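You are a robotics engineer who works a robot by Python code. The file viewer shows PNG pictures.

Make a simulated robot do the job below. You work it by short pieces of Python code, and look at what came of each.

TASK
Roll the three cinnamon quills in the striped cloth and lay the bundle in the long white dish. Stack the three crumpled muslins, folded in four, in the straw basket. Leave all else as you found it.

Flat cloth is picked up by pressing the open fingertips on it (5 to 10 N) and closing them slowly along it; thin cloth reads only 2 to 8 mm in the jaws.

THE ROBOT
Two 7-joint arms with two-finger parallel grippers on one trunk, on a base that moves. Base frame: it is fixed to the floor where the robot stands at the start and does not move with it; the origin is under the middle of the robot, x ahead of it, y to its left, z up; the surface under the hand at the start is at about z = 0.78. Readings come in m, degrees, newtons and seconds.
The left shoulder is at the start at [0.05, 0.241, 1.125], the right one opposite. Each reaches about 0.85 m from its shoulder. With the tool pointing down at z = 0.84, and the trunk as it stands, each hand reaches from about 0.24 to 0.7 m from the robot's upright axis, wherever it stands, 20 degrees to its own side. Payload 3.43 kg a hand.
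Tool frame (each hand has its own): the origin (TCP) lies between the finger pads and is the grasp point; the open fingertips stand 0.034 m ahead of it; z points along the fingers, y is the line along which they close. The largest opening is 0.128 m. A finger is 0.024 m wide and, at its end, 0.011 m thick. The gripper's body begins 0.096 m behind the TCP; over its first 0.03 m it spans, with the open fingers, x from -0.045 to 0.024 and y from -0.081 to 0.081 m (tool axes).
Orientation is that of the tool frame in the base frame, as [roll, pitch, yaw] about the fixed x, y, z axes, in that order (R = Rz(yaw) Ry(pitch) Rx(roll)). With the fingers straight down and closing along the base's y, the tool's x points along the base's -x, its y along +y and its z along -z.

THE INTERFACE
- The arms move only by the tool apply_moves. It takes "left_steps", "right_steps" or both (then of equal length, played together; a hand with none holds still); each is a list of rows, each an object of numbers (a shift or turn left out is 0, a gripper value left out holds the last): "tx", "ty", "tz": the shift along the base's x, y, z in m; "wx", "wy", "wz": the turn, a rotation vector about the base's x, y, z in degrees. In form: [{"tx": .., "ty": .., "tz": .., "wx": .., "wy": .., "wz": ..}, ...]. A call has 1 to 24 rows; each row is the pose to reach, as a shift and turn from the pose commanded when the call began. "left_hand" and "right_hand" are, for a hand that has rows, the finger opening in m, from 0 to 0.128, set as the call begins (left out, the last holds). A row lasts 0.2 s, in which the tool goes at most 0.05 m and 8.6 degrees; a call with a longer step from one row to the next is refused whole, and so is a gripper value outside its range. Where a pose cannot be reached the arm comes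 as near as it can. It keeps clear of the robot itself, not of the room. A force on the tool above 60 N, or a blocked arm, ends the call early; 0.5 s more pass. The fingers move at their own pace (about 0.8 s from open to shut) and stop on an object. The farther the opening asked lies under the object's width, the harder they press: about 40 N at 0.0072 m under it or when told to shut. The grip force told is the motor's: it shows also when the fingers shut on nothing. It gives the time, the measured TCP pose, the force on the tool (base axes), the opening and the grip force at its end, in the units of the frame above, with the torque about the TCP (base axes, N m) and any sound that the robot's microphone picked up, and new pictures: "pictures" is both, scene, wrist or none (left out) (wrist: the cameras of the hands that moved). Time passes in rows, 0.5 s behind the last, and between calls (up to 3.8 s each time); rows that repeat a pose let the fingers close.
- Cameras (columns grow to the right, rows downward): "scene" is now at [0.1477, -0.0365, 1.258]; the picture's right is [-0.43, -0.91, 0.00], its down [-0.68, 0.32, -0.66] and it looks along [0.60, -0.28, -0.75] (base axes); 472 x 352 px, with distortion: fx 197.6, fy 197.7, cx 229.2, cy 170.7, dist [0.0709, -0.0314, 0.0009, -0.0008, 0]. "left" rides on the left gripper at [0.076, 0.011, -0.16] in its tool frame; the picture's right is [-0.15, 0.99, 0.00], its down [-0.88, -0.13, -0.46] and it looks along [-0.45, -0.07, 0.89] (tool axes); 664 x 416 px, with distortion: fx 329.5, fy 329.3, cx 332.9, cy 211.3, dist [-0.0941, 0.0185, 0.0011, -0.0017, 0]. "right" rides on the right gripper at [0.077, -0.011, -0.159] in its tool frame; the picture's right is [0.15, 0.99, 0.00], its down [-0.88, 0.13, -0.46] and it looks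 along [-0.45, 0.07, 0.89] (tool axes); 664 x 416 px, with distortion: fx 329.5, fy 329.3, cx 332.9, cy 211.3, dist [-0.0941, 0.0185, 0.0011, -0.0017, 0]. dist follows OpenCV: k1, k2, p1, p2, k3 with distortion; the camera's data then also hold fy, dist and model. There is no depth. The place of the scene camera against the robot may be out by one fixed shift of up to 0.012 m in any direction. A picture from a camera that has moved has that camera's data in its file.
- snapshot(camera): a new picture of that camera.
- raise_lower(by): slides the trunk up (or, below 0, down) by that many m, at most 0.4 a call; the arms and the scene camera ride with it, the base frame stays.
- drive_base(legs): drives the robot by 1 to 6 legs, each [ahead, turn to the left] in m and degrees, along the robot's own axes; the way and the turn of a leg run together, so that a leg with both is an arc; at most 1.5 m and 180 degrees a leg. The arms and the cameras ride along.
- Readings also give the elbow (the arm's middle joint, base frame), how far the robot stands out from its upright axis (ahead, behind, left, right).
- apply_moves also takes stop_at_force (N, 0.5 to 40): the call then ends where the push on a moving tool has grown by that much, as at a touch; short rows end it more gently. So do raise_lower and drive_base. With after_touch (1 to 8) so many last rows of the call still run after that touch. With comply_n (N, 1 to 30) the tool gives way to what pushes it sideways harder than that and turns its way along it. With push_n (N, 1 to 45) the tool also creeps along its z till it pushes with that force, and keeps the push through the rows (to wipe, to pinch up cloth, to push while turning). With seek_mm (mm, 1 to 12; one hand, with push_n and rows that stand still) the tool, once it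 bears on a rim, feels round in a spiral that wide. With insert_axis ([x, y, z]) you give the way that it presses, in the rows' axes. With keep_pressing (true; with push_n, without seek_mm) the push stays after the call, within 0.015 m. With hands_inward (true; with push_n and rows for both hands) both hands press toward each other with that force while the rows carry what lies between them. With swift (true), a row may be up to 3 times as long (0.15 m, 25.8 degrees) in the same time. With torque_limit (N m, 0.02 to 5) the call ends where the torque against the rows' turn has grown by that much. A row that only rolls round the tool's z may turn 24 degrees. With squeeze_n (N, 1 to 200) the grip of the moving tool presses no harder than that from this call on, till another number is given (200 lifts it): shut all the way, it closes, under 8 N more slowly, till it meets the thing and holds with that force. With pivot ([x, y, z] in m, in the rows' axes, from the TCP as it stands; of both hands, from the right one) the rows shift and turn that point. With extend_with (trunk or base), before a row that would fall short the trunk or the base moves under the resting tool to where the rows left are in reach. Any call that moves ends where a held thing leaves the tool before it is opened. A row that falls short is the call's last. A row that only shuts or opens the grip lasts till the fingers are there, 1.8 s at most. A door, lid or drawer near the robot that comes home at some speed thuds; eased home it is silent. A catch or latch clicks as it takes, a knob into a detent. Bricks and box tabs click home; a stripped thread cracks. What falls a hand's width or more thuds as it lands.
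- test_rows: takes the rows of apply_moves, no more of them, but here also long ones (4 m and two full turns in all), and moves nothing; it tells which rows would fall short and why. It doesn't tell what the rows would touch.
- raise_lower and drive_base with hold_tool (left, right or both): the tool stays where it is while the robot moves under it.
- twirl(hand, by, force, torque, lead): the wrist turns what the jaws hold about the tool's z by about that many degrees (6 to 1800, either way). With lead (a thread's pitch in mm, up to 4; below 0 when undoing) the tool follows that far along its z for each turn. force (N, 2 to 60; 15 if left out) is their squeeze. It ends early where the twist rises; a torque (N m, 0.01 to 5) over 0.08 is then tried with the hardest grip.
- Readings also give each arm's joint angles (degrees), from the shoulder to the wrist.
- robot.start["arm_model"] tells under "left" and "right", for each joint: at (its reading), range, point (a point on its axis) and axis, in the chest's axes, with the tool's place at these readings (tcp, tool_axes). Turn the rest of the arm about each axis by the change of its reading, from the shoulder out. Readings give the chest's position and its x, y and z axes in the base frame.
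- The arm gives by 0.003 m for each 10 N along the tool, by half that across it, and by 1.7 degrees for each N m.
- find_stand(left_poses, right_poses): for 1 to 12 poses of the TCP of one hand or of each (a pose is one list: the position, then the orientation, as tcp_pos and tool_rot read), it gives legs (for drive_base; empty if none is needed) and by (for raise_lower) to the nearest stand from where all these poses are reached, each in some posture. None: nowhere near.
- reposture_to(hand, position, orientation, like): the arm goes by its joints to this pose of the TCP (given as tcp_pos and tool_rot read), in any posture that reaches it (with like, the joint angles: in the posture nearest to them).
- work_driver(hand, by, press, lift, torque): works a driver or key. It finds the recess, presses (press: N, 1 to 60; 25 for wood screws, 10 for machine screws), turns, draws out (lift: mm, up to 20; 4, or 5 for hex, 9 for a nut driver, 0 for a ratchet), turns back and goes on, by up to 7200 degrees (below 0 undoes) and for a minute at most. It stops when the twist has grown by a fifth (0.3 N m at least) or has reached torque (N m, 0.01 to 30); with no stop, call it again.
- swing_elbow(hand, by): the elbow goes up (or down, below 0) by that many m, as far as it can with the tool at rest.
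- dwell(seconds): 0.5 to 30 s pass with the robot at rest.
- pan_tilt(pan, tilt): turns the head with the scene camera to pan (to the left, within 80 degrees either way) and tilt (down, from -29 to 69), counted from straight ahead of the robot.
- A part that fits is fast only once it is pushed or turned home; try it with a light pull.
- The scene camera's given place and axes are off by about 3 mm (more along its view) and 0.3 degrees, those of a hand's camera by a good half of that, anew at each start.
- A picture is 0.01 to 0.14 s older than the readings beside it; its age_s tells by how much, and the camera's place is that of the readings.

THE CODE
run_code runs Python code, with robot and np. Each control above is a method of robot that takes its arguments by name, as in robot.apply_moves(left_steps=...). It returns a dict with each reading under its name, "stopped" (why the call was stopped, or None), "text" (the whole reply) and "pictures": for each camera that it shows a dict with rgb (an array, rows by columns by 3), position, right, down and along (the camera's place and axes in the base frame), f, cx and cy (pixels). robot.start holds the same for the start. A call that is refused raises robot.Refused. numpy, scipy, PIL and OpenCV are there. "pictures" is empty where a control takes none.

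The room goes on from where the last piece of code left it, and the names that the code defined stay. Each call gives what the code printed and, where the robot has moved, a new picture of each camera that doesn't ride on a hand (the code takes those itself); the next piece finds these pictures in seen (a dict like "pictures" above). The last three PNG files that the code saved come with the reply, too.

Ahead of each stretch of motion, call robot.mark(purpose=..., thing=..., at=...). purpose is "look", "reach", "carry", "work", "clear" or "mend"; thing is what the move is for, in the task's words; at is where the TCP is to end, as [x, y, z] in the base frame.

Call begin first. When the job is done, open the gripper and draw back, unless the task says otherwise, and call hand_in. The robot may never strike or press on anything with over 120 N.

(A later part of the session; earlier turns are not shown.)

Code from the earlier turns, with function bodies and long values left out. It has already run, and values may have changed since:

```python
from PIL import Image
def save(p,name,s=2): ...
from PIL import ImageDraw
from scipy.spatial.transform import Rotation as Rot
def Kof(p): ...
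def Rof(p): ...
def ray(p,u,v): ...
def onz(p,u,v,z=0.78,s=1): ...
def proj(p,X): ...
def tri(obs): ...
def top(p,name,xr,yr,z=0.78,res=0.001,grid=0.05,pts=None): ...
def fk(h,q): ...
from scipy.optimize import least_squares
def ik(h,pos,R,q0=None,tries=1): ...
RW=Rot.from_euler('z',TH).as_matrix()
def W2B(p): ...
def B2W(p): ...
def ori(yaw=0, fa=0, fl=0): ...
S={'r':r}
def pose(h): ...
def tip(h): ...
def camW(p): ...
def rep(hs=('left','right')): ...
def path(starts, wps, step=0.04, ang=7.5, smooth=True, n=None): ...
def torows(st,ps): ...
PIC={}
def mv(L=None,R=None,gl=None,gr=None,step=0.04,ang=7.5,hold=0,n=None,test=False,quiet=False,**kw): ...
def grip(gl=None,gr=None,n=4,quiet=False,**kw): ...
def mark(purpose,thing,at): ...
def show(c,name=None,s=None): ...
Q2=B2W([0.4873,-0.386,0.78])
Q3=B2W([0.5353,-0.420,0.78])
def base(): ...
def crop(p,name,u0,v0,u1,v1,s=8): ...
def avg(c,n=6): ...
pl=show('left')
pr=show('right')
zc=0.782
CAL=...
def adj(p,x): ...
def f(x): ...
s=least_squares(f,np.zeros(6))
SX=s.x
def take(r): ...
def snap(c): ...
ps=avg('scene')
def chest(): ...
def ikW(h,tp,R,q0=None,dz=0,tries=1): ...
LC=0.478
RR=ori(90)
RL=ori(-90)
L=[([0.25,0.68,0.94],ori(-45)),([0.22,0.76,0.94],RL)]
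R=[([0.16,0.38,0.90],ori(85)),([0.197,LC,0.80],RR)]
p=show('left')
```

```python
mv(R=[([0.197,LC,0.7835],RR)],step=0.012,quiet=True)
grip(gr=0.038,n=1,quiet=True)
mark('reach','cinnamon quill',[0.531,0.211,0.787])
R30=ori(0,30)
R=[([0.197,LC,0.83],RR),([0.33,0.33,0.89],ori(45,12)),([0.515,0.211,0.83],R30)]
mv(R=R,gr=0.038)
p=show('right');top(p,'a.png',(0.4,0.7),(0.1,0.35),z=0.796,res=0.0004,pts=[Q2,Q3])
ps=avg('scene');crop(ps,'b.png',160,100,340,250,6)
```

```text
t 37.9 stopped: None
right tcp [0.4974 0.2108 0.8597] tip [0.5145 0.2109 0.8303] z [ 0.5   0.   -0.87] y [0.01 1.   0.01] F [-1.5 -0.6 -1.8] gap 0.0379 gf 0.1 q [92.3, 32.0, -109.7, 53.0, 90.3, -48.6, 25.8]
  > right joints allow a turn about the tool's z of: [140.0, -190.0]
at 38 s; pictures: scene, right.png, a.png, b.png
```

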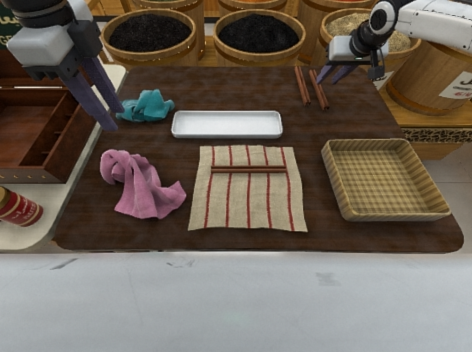

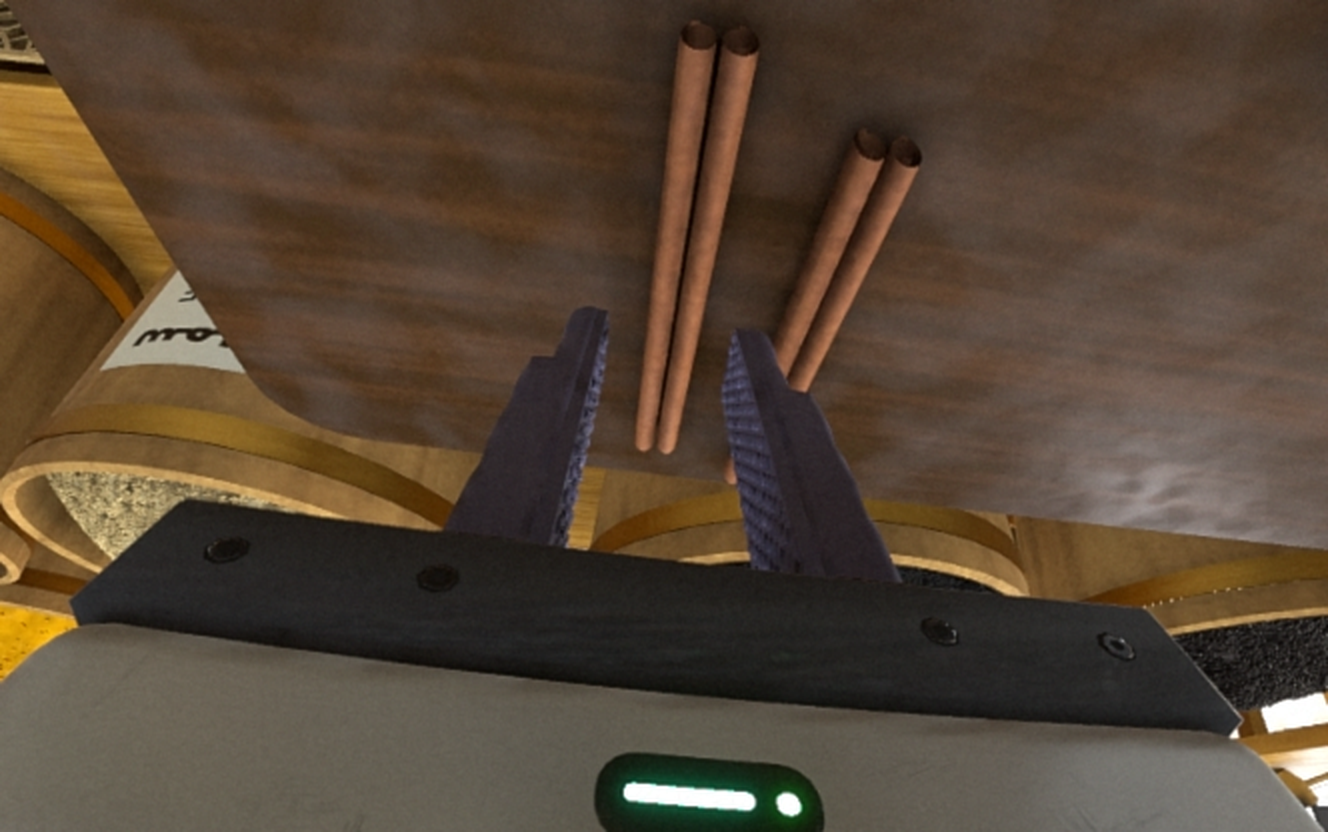

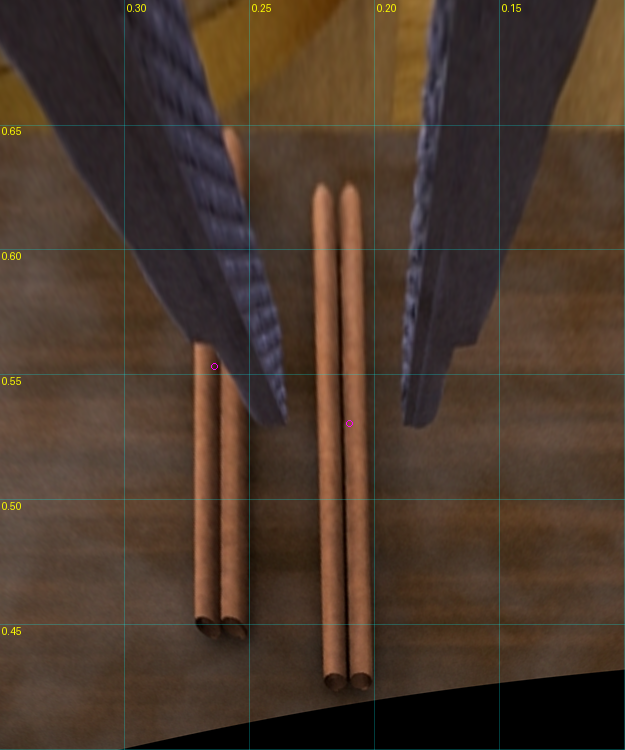

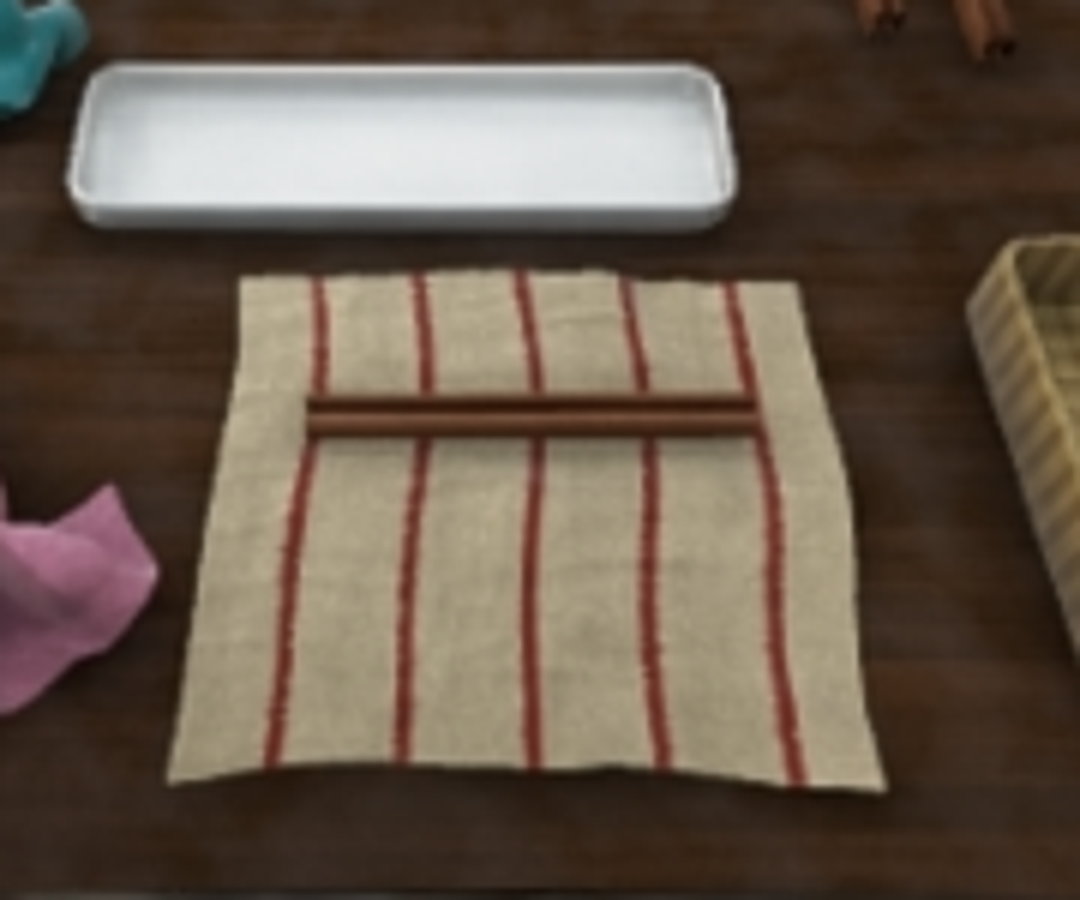

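```python
Rg=Rot.from_euler('z',1.4,degrees=True).as_matrix()@R30
mv(R=[([0.536,0.213,0.792],Rg)],step=0.025,quiet=True)
grip(gr=0.0,n=1,squeeze_n=12)
mark('carry','cinnamon quill',[0.174,LC+0.005,0.80])
Rp=Rot.from_euler('z',90,degrees=True).as_matrix()@R30
R=[([0.525,0.213,0.86],Rg),([0.33,0.36,0.89],Rot.from_euler('z',45,degrees=True).as_matrix()@R30),([0.19,0.47,0.85],Rp),([0.173,LC+0.005,0.825],Rp)]
mv(R=R,test=True)
```

```text
t 40.5 stopped: None
right tcp [0.5193 0.2127 0.8216] tip [0.5364 0.2131 0.7922] z [ 0.5   0.01 -0.87] y [-0.03  1.   -0.  ] F [-0.5 -2.  -2.3] gap 0.0208 gf 10.7 q [85.2, 24.7, -105.6, 37.3, 94.1, -46.5, 14.0]
  > right joints allow a turn about the tool's z of: [160.0, -180.0]
16 rows every row is in reach
at 41 s; pictures: scene
```

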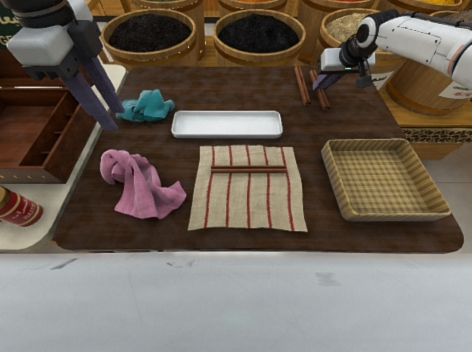

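```python
mv(R=R)
p=show('right');top(p,'a.png',(0.1,0.3),(0.33,0.63),z=0.798,res=0.0003)
ps=avg('scene');crop(ps,'b.png',160,100,340,250,6)
```

```text
t 44.1 stopped: None
right tcp [0.1727 0.4667 0.854 ] tip [0.1727 0.4837 0.8245] z [-0.    0.5  -0.87] y [-1.  0.  0.] F [-0.7 -1.2 -0.4] gap 0.0208 gf 10.5 q [93.8, 43.6, -106.7, 114.7, 98.8, -48.1, -24.5]
  > right joints allow a turn about the tool's z of: [230.0, -140.0]
at 44 s; pictures: scene, right.png, a.png, b.png
```

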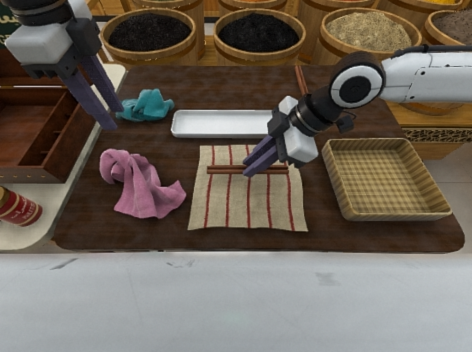

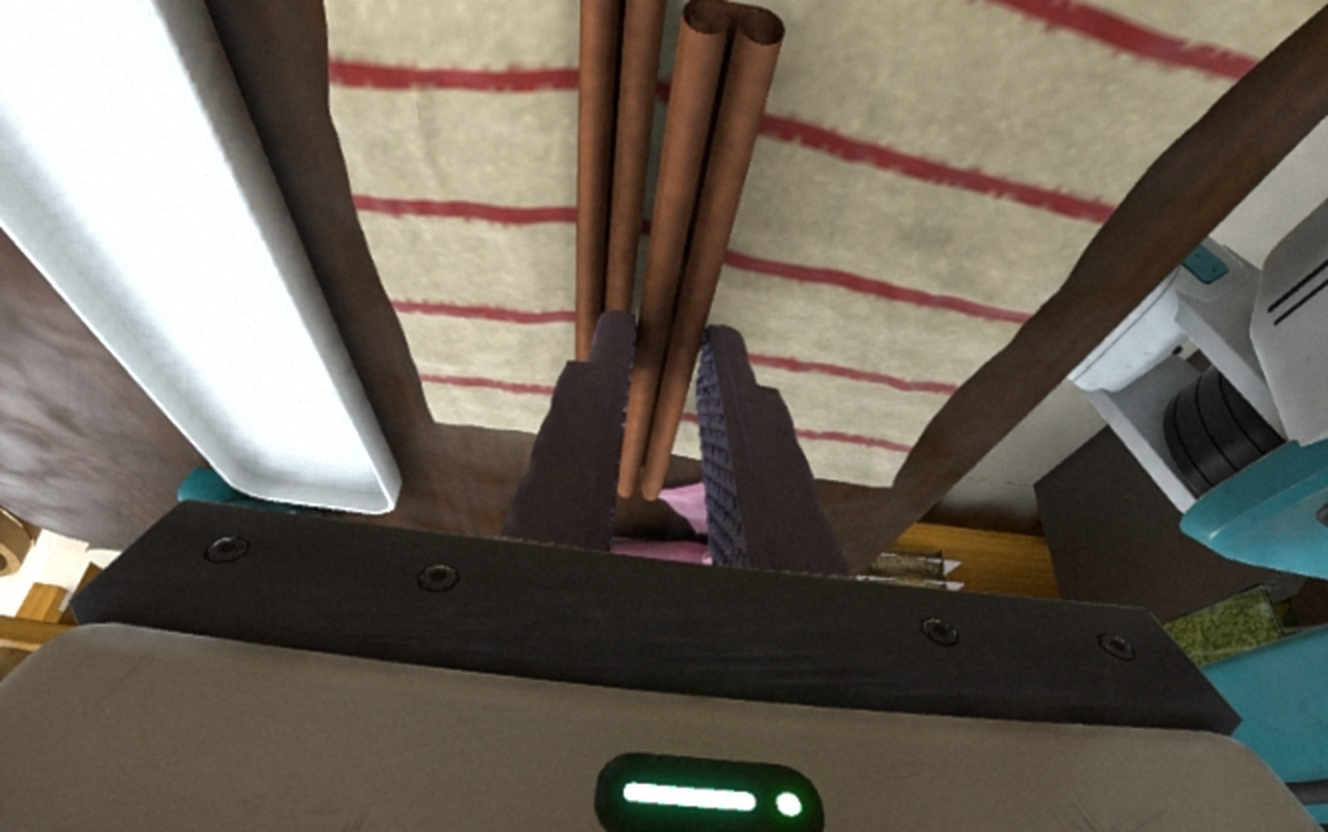

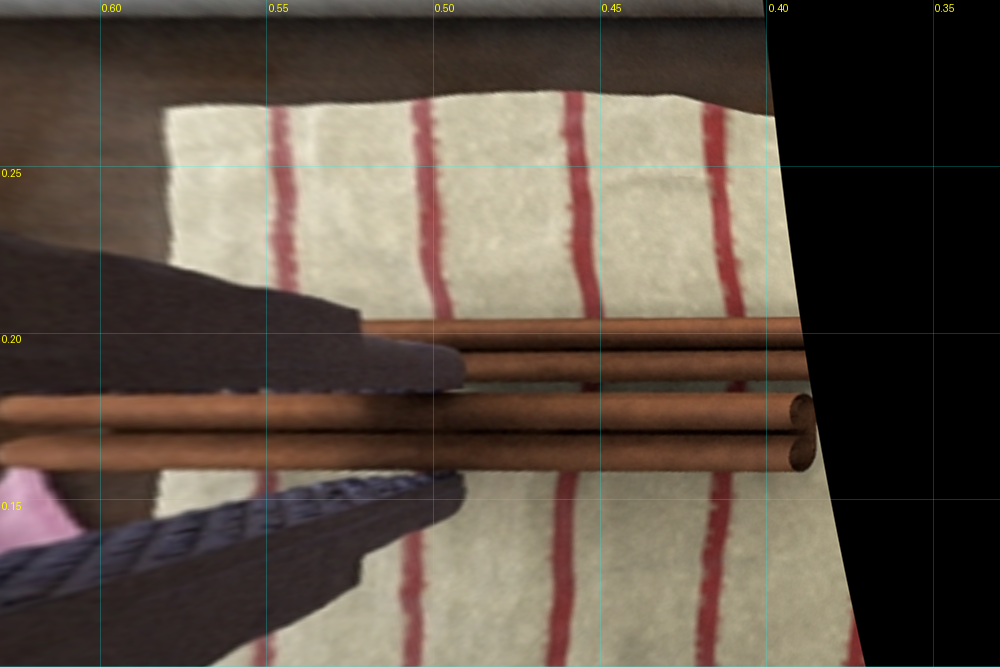

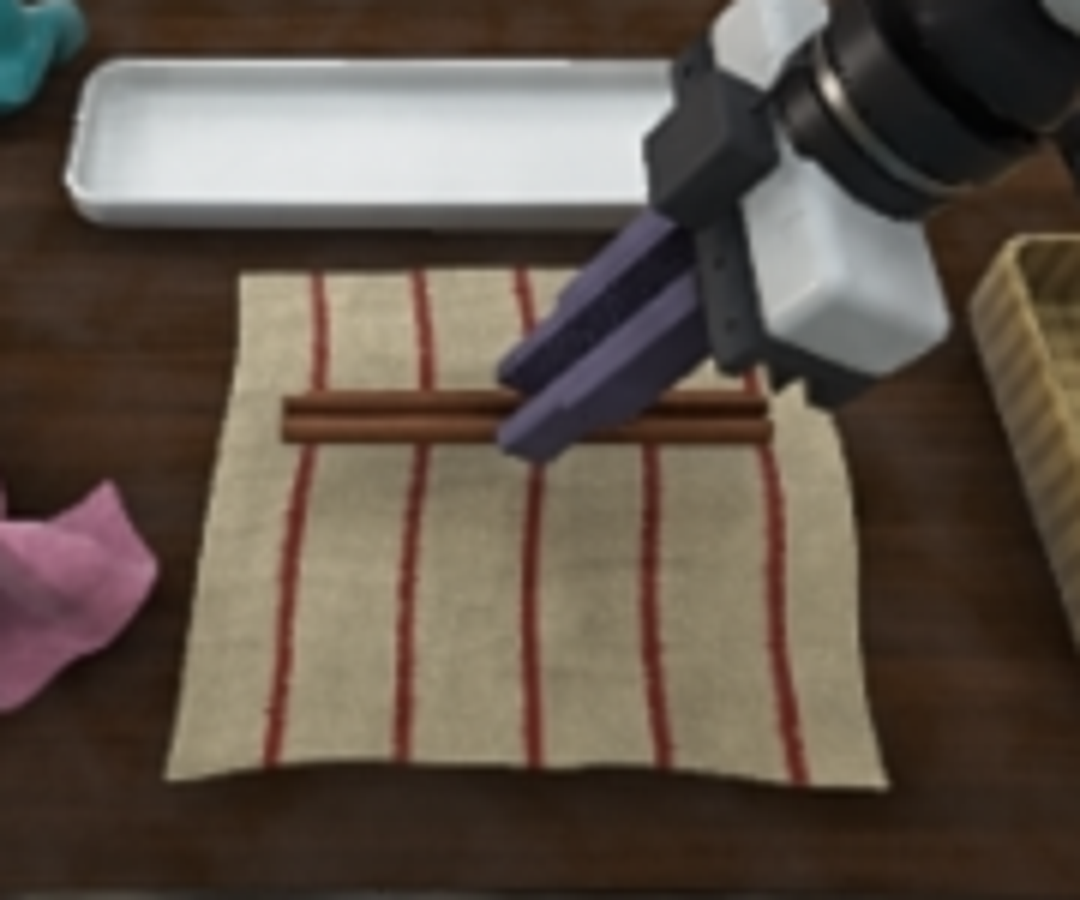

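```python
mv(R=[([0.1745,LC+0.005,0.8052],Rp)],step=0.012)
grip(gr=0.028,n=1,quiet=True)
mark('reach','cinnamon quill',[0.56,0.266,0.787])
R33=ori(0,33)
R=[([0.1745,LC-0.005,0.845],Rp),([0.34,0.36,0.88],Rot.from_euler('z',45,degrees=True).as_matrix()@R30),([0.535,0.266,0.825],R33)]
mv(R=R,gr=0.038)
p=show('right');top(p,'a.png',(0.4,0.7),(0.1,0.35),z=0.795,res=0.0004,pts=[Q3])
ps=avg('scene');crop(ps,'b.png',160,100,340,250,6)
```

```text
t 45.0 stopped: None
right tcp [0.1754 0.4649 0.8342] tip [0.1754 0.4818 0.8047] z [-0.    0.5  -0.87] y [-1.  0.  0.] F [-2.8 -0.7 -0.8] gap 0.0208 gf 10.5 q [91.3, 43.2, -107.5, 113.3, 97.1, -46.6, -25.5]
  > right joints allow a turn about the tool's z of: [230.0, -140.0]
t 49.0 stopped: None
right tcp [0.5164 0.2661 0.8537] tip [0.5349 0.2662 0.8252] z [ 0.55  0.   -0.84] y [-0.  1.  0.] F [-1.6  0.2 -3.2] gap 0.0378 gf 0.0 q [90.4, 25.0, -108.9, 50.0, 85.1, -46.4, 32.3]
  > right joints allow a turn about the tool's z of: [140.0, -200.0]
at 49 s; pictures: scene, right.png, a.png, b.png
```

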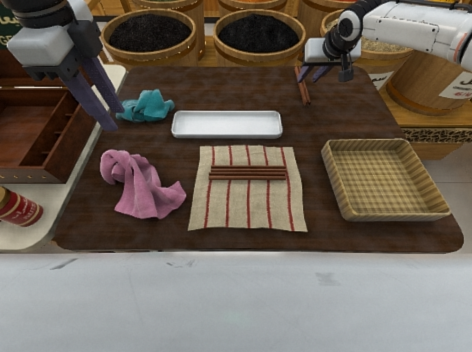

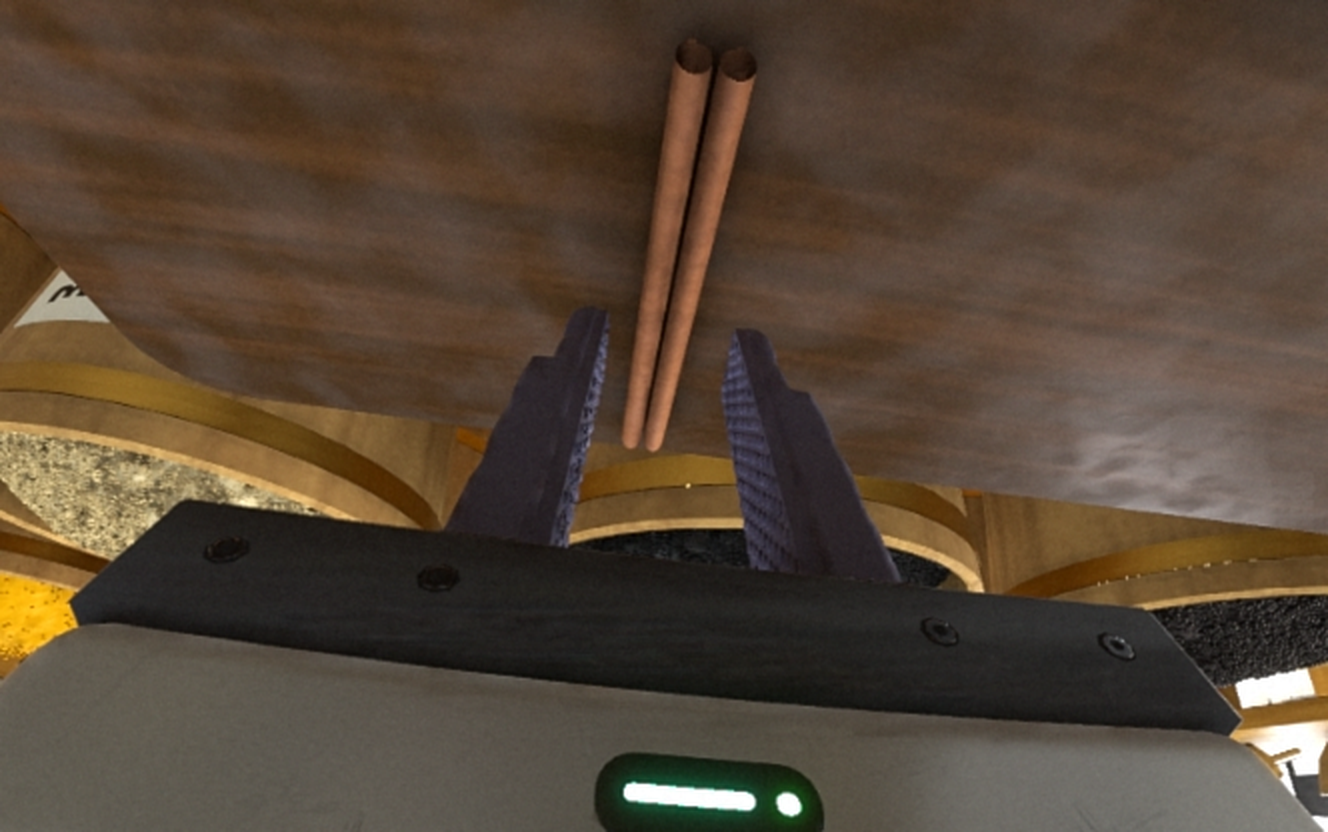

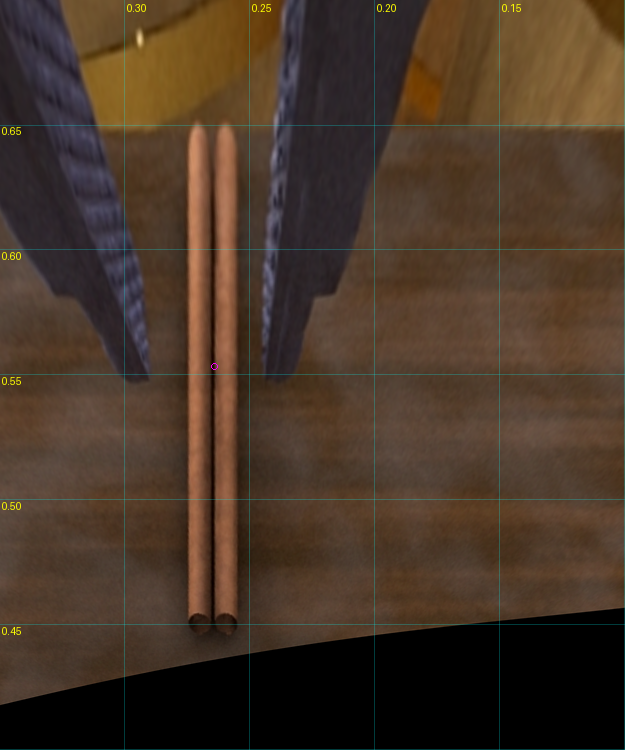

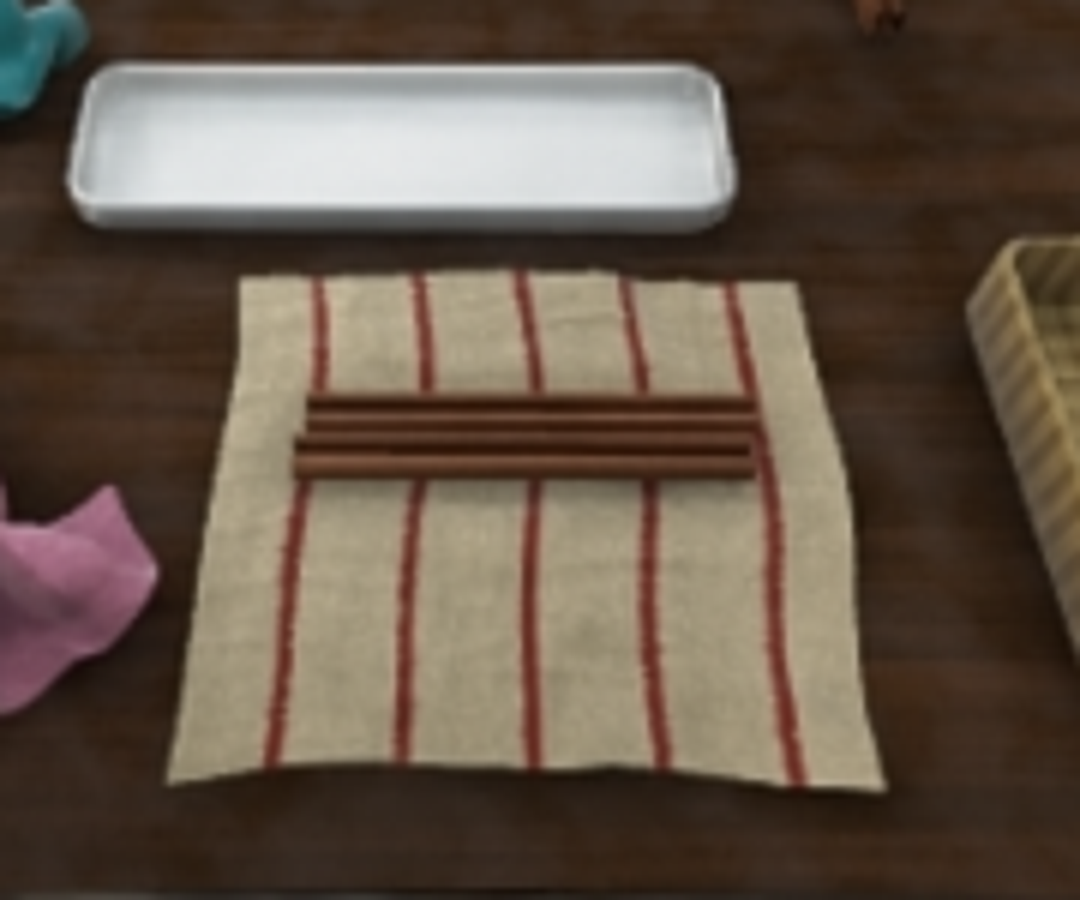

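```python
mv(R=[([0.556,0.2655,0.7895],R33)],step=0.025,quiet=True)
grip(gr=0.0,n=1,squeeze_n=12)
mark('carry','cinnamon quill',[0.186,LC+0.002,0.81])
Rp=Rot.from_euler('z',90,degrees=True).as_matrix()@R33
R=[([0.54,0.2655,0.86],R33),([0.34,0.38,0.89],Rot.from_euler('z',45,degrees=True).as_matrix()@R33),([0.2,0.47,0.86],Rp),([0.186,LC+0.002,0.83],Rp)]
mv(R=R)
p=show('right');top(p,'a.png',(0.1,0.3),(0.33,0.63),z=0.798,res=0.0003)
```

```text
t 51.7 stopped: None
right tcp [0.5376 0.2656 0.818 ] tip [0.5561 0.2655 0.7895] z [ 0.54 -0.   -0.84] y [0.01 1.   0.  ] F [-0.5 -1.8 -1.4] gap 0.0208 gf 11.1 q [83.6, 17.0, -105.0, 32.8, 88.8, -44.4, 22.1]
  > right joints allow a turn about the tool's z of: [150.0, -190.0]
t 55.4 stopped: None
right tcp [0.1856 0.4613 0.8584] tip [0.1857 0.4799 0.8299] z [ 0.    0.55 -0.84] y [-1.  0. -0.] F [-2.7 -1.1 -0.9] gap 0.0208 gf 11.5 q [91.9, 45.8, -104.9, 112.6, 102.3, -47.1, -30.7]
  > right joints allow a turn about the tool's z of: [240.0, -140.0]
at 55 s; pictures: scene, right.png, a.png
```

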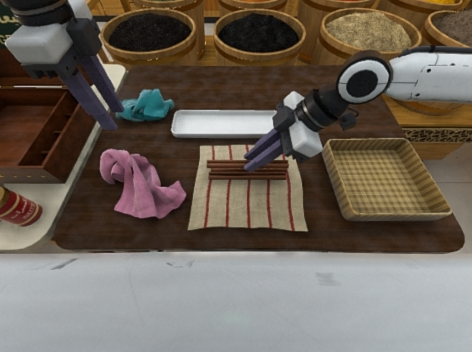

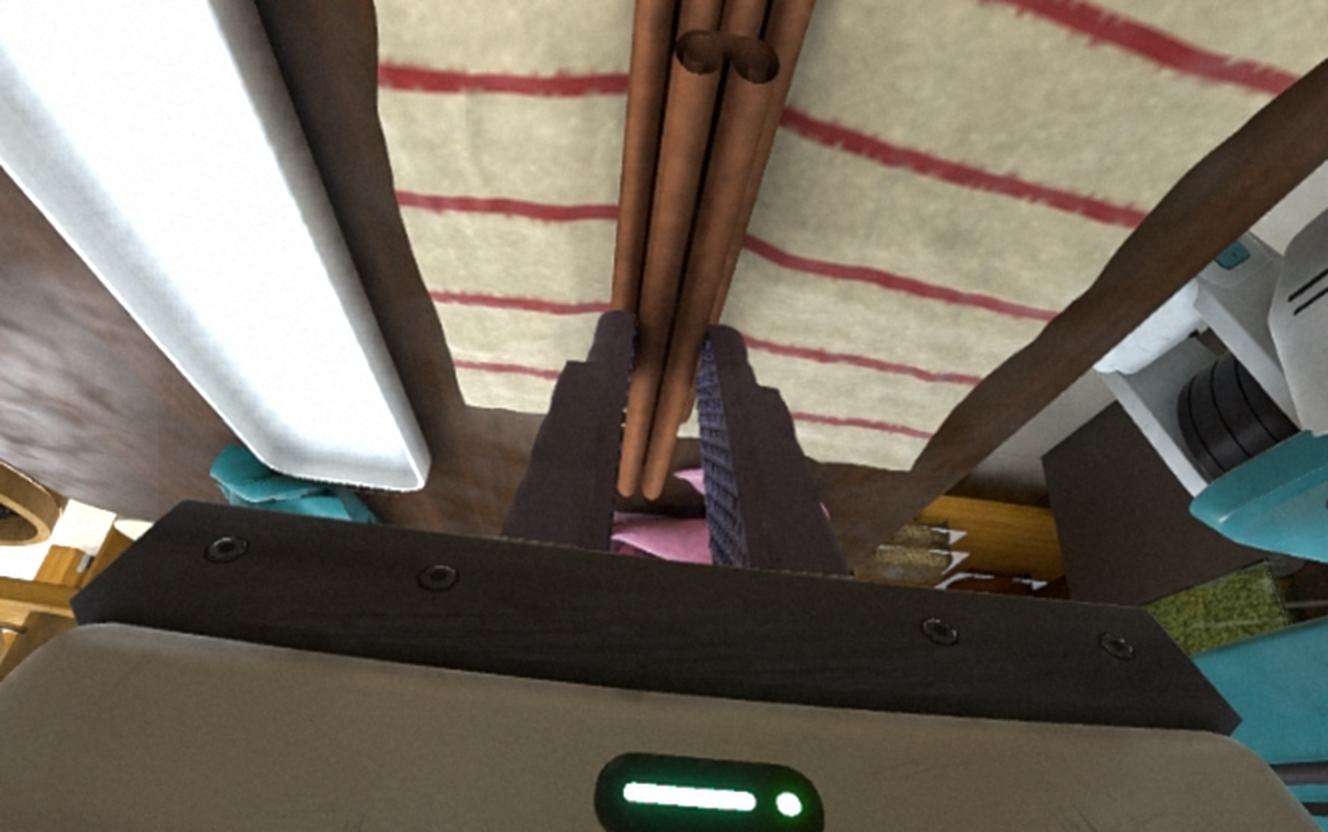

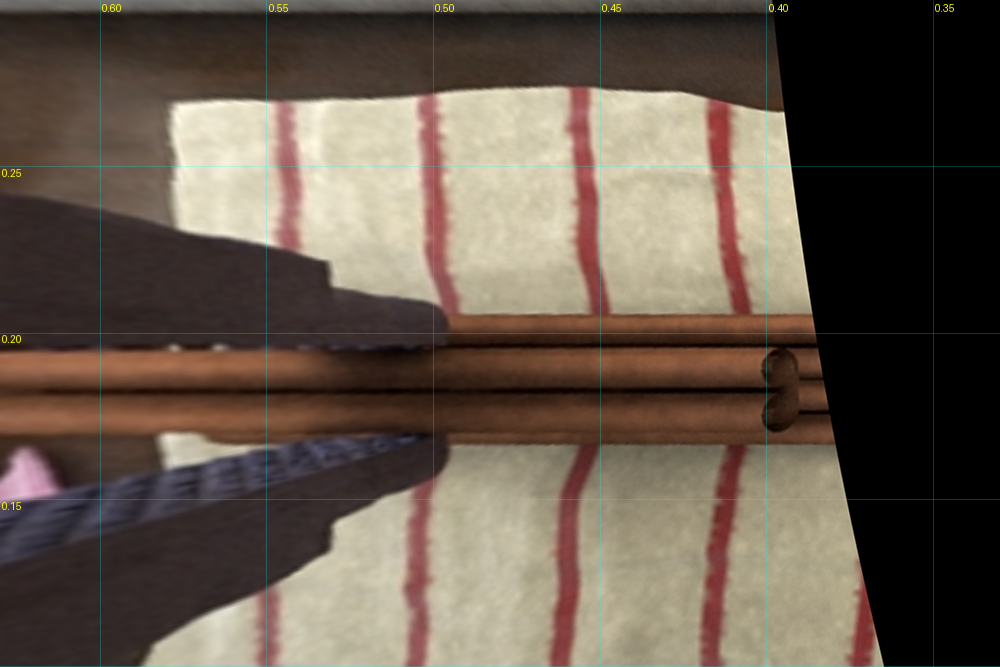

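```python
mv(R=[([0.187,LC+0.002,0.8088],Rp)],step=0.012)
grip(gr=0.032,n=1,quiet=True)
mark('reach','striped cloth',[0.265,0.37,0.784])
RD=ori(0)
R=[([0.187,LC-0.015,0.85],Rp),([0.23,0.40,0.86],Rot.from_euler('z',45,degrees=True).as_matrix()@ori(0,15)),([0.265,0.370,0.825],RD)]
L=[([0.22,0.74,0.935],ori(-85)),([0.245,0.65,0.88],ori(-42)),([0.268,0.583,0.825],RD)]
mv(L=L,R=R,test=True)
mv(L=L,R=R,gl=0.034,gr=0.034)
pr=show('right');pl=show('left')
im=np.hstack([top(pl,None,(0.13,0.33),(0.48,0.66),z=0.783,res=0.0004),top(pr,None,(0.13,0.33),(0.30,0.48),z=0.783,res=0.0004)])
def gridsave(im,name,xr,yr,res,grid=0.02,pts=None):
    I=Image.fromarray(im); d=ImageDraw.Draw(I,'RGBA')
    for x in np.arange(np.ceil(xr[0]/grid)*grid,xr[1],grid):
        r=(xr[1]-x)/res; d.line([(0,r),(I.width,r)],fill=(0,255,255,60)); d.text((2,r),'%.2f'%x,fill=(255,255,0,255))
    for y in np.arange(np.ceil(yr[0]/grid)*grid,yr[1],grid):
        c=(yr[1]-y)/res; d.line([(c,0),(c,I.height)],fill=(0,255,255,60)); d.text((c+2,2),'%.2f'%y,fill=(255,255,0,255))
    I.save(name)
gridsave(im,'a.png',(0.13,0.33),(0.30,0.66),0.0004)
```

```text
t 56.3 stopped: None
right tcp [0.1869 0.4613 0.8372] tip [0.187  0.4799 0.8087] z [ 0.    0.55 -0.84] y [-1.  0. -0.] F [-2.7 -1.  -0.9] gap 0.0208 gf 10.5 q [89.3, 45.2, -105.7, 111.2, 100.5, -45.4, -31.5]
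  > right joints allow a turn about the tool's z of: [240.0, -140.0]
15 rows every row is in reach
t 60.2 stopped: None
left tcp [0.2682 0.5823 0.8586] tip [0.268  0.5825 0.8246] z [-0.01  0.01 -1.  ] y [0.   1.   0.01] F [-0.1  1.8 -0.9] gap 0.0336 gf 0.1 q [84.4, 18.4, -87.6, 82.6, 84.7, -90.4, 63.7]
right tcp [0.2647 0.3696 0.8587] tip [0.2646 0.3698 0.8247] z [-0.    0.01 -1.  ] y [0.01 1.   0.01] F [-0.1 -0.7 -0.3] gap 0.0349 gf 0.1 q [102.9, 30.9, -113.7, 91.9, 101.2, -72.8, 57.7]
  > left joints allow a turn about the tool's z of: [230.0, -110.0]
  > right joints allow a turn about the tool's z of: [120.0, -230.0]
at 60 s; pictures: scene, right.png, left.png, a.png
```

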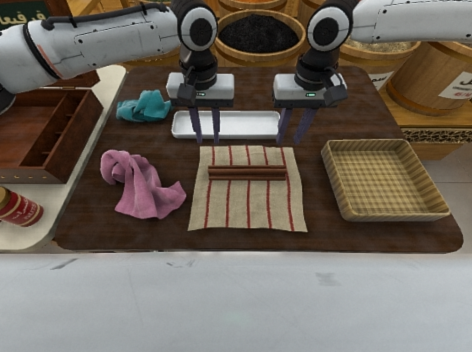

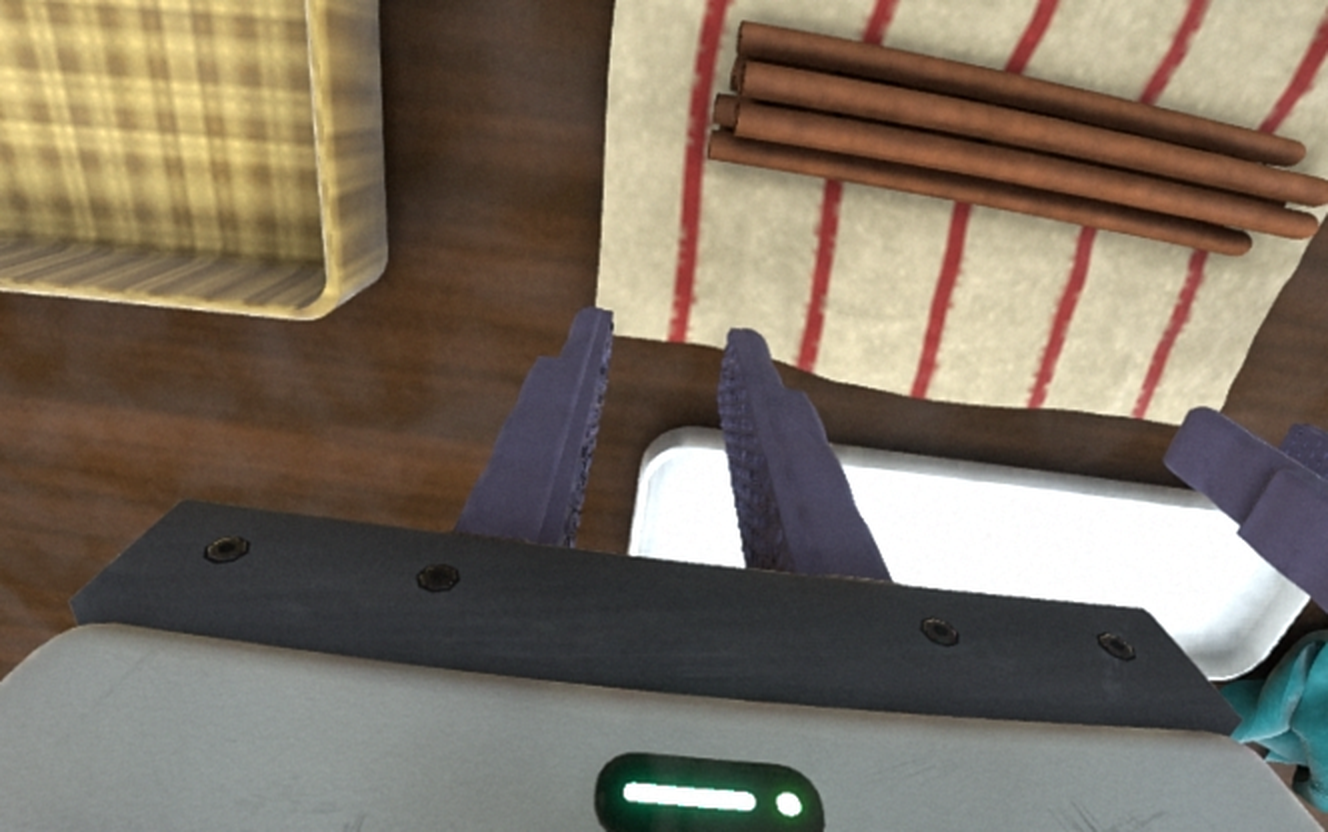

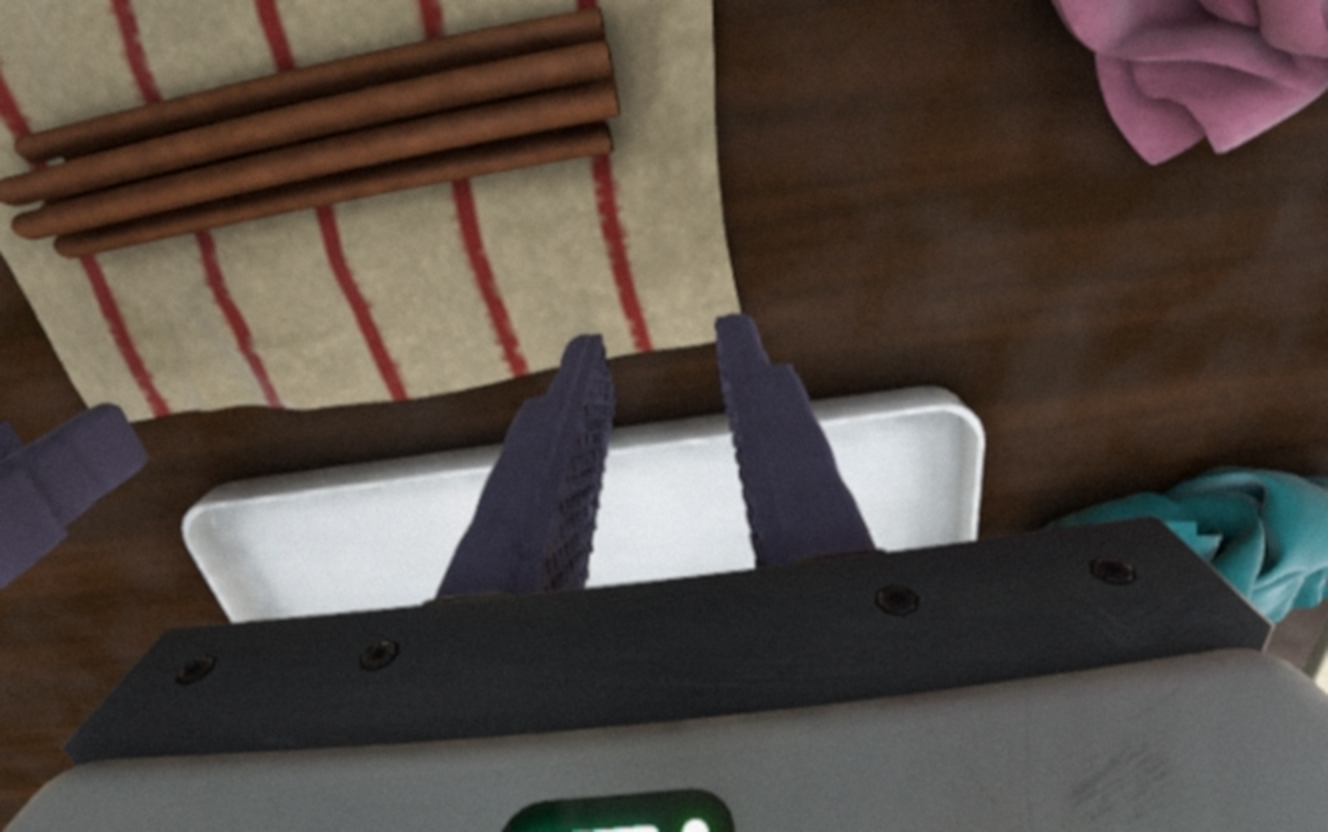

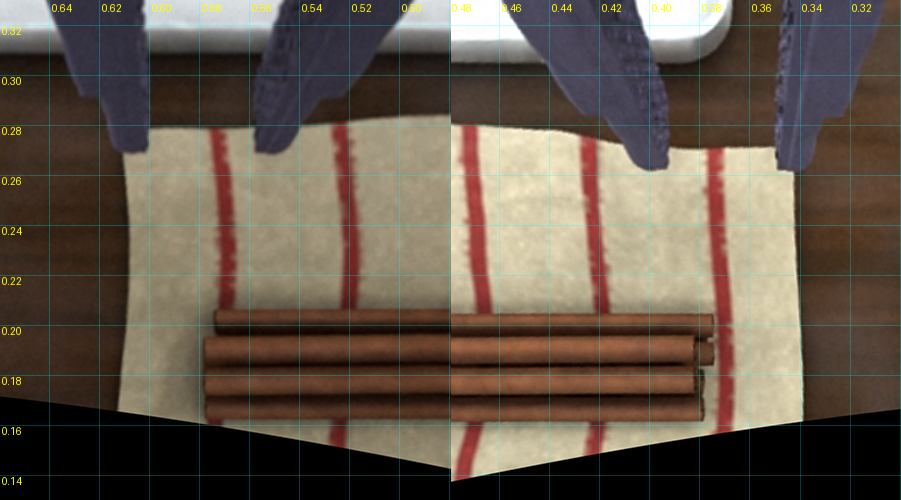

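```python
pL=np.array([0.269,0.583,0.786]);pR=np.array([0.263,0.370,0.786])
mv(L=[(pL,RD)],R=[(pR,RD)],step=0.025,quiet=True)
Z=dict(tx=0.,ty=0.,tz=0.)
def rowW(d):
    d=RW@np.array(d,float);return dict(tx=float(d[0]),ty=float(d[1]),tz=float(d[2]))
take(robot.apply_moves(left_steps=[Z]*4,right_steps=[Z]*4,push_n=7,keep_pressing=True));rep()
```

```text
t 62.7 stopped: None
left tcp [0.2688 0.5834 0.8152] tip [0.269  0.5834 0.7812] z [ 0.01 -0.   -1.  ] y [ 0.  1. -0.] F [-0.1  1.4  8.9] gap 0.0336 gf 0.0 q [81.0, 18.5, -90.6, 81.7, 81.7, -85.2, 63.2]
right tcp [0.2633 0.3717 0.8152] tip [0.2634 0.3717 0.7812] z [ 0.01 -0.   -1.  ] y [-0.01  1.   -0.  ] F [-0.   0.1  6. ] gap 0.0338 gf 0.1 q [98.2, 29.6, -115.3, 91.0, 97.0, -68.8, 58.5]
  > left joints allow a turn about the tool's z of: [230.0, -110.0]
  > right joints allow a turn about the tool's z of: [110.0, -230.0]
at 63 s; pictures: scene
```

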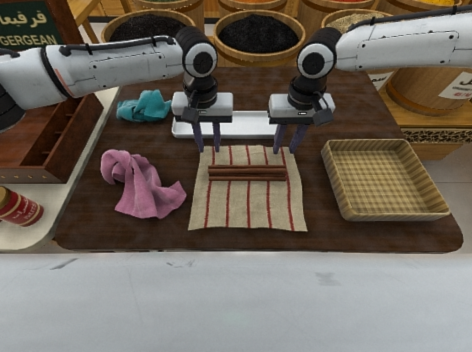

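```python
ds=[0.004,0.008,0.011,0.013,0.013,0.013,0.013]
take(robot.apply_moves(left_steps=[rowW([0,-d,0]) for d in ds],right_steps=[rowW([0,d,0]) for d in ds],left_hand=0.0,right_hand=0.0,push_n=7,squeeze_n=20));rep()
pr=show('right');pl=show('left')
ps=avg('scene');crop(ps,'b.png',160,100,340,250,6)
```

```text
t 64.4 stopped: None
left tcp [0.2689 0.5706 0.8152] tip [0.2693 0.5706 0.7812] z [ 0.01  0.   -1.  ] y [0. 1. 0.] F [1.8 3.1 6.8] gap 0.0073 gf 13.4 q [80.9, 16.4, -90.5, 80.5, 81.3, -85.4, 64.2]
right tcp [0.264  0.3844 0.8152] tip [0.264  0.3842 0.7812] z [ 0. -0. -1.] y [-0.  1. -0.] F [ 0.3 -3.1  6.2] gap 0.0075 gf 12.3 q [97.8, 27.6, -114.7, 89.8, 97.3, -69.3, 59.6]
  > left joints allow a turn about the tool's z of: [230.0, -110.0]
  > right joints allow a turn about the tool's z of: [110.0, -230.0]
at 64 s; pictures: scene, right.png, left.png, b.png
```

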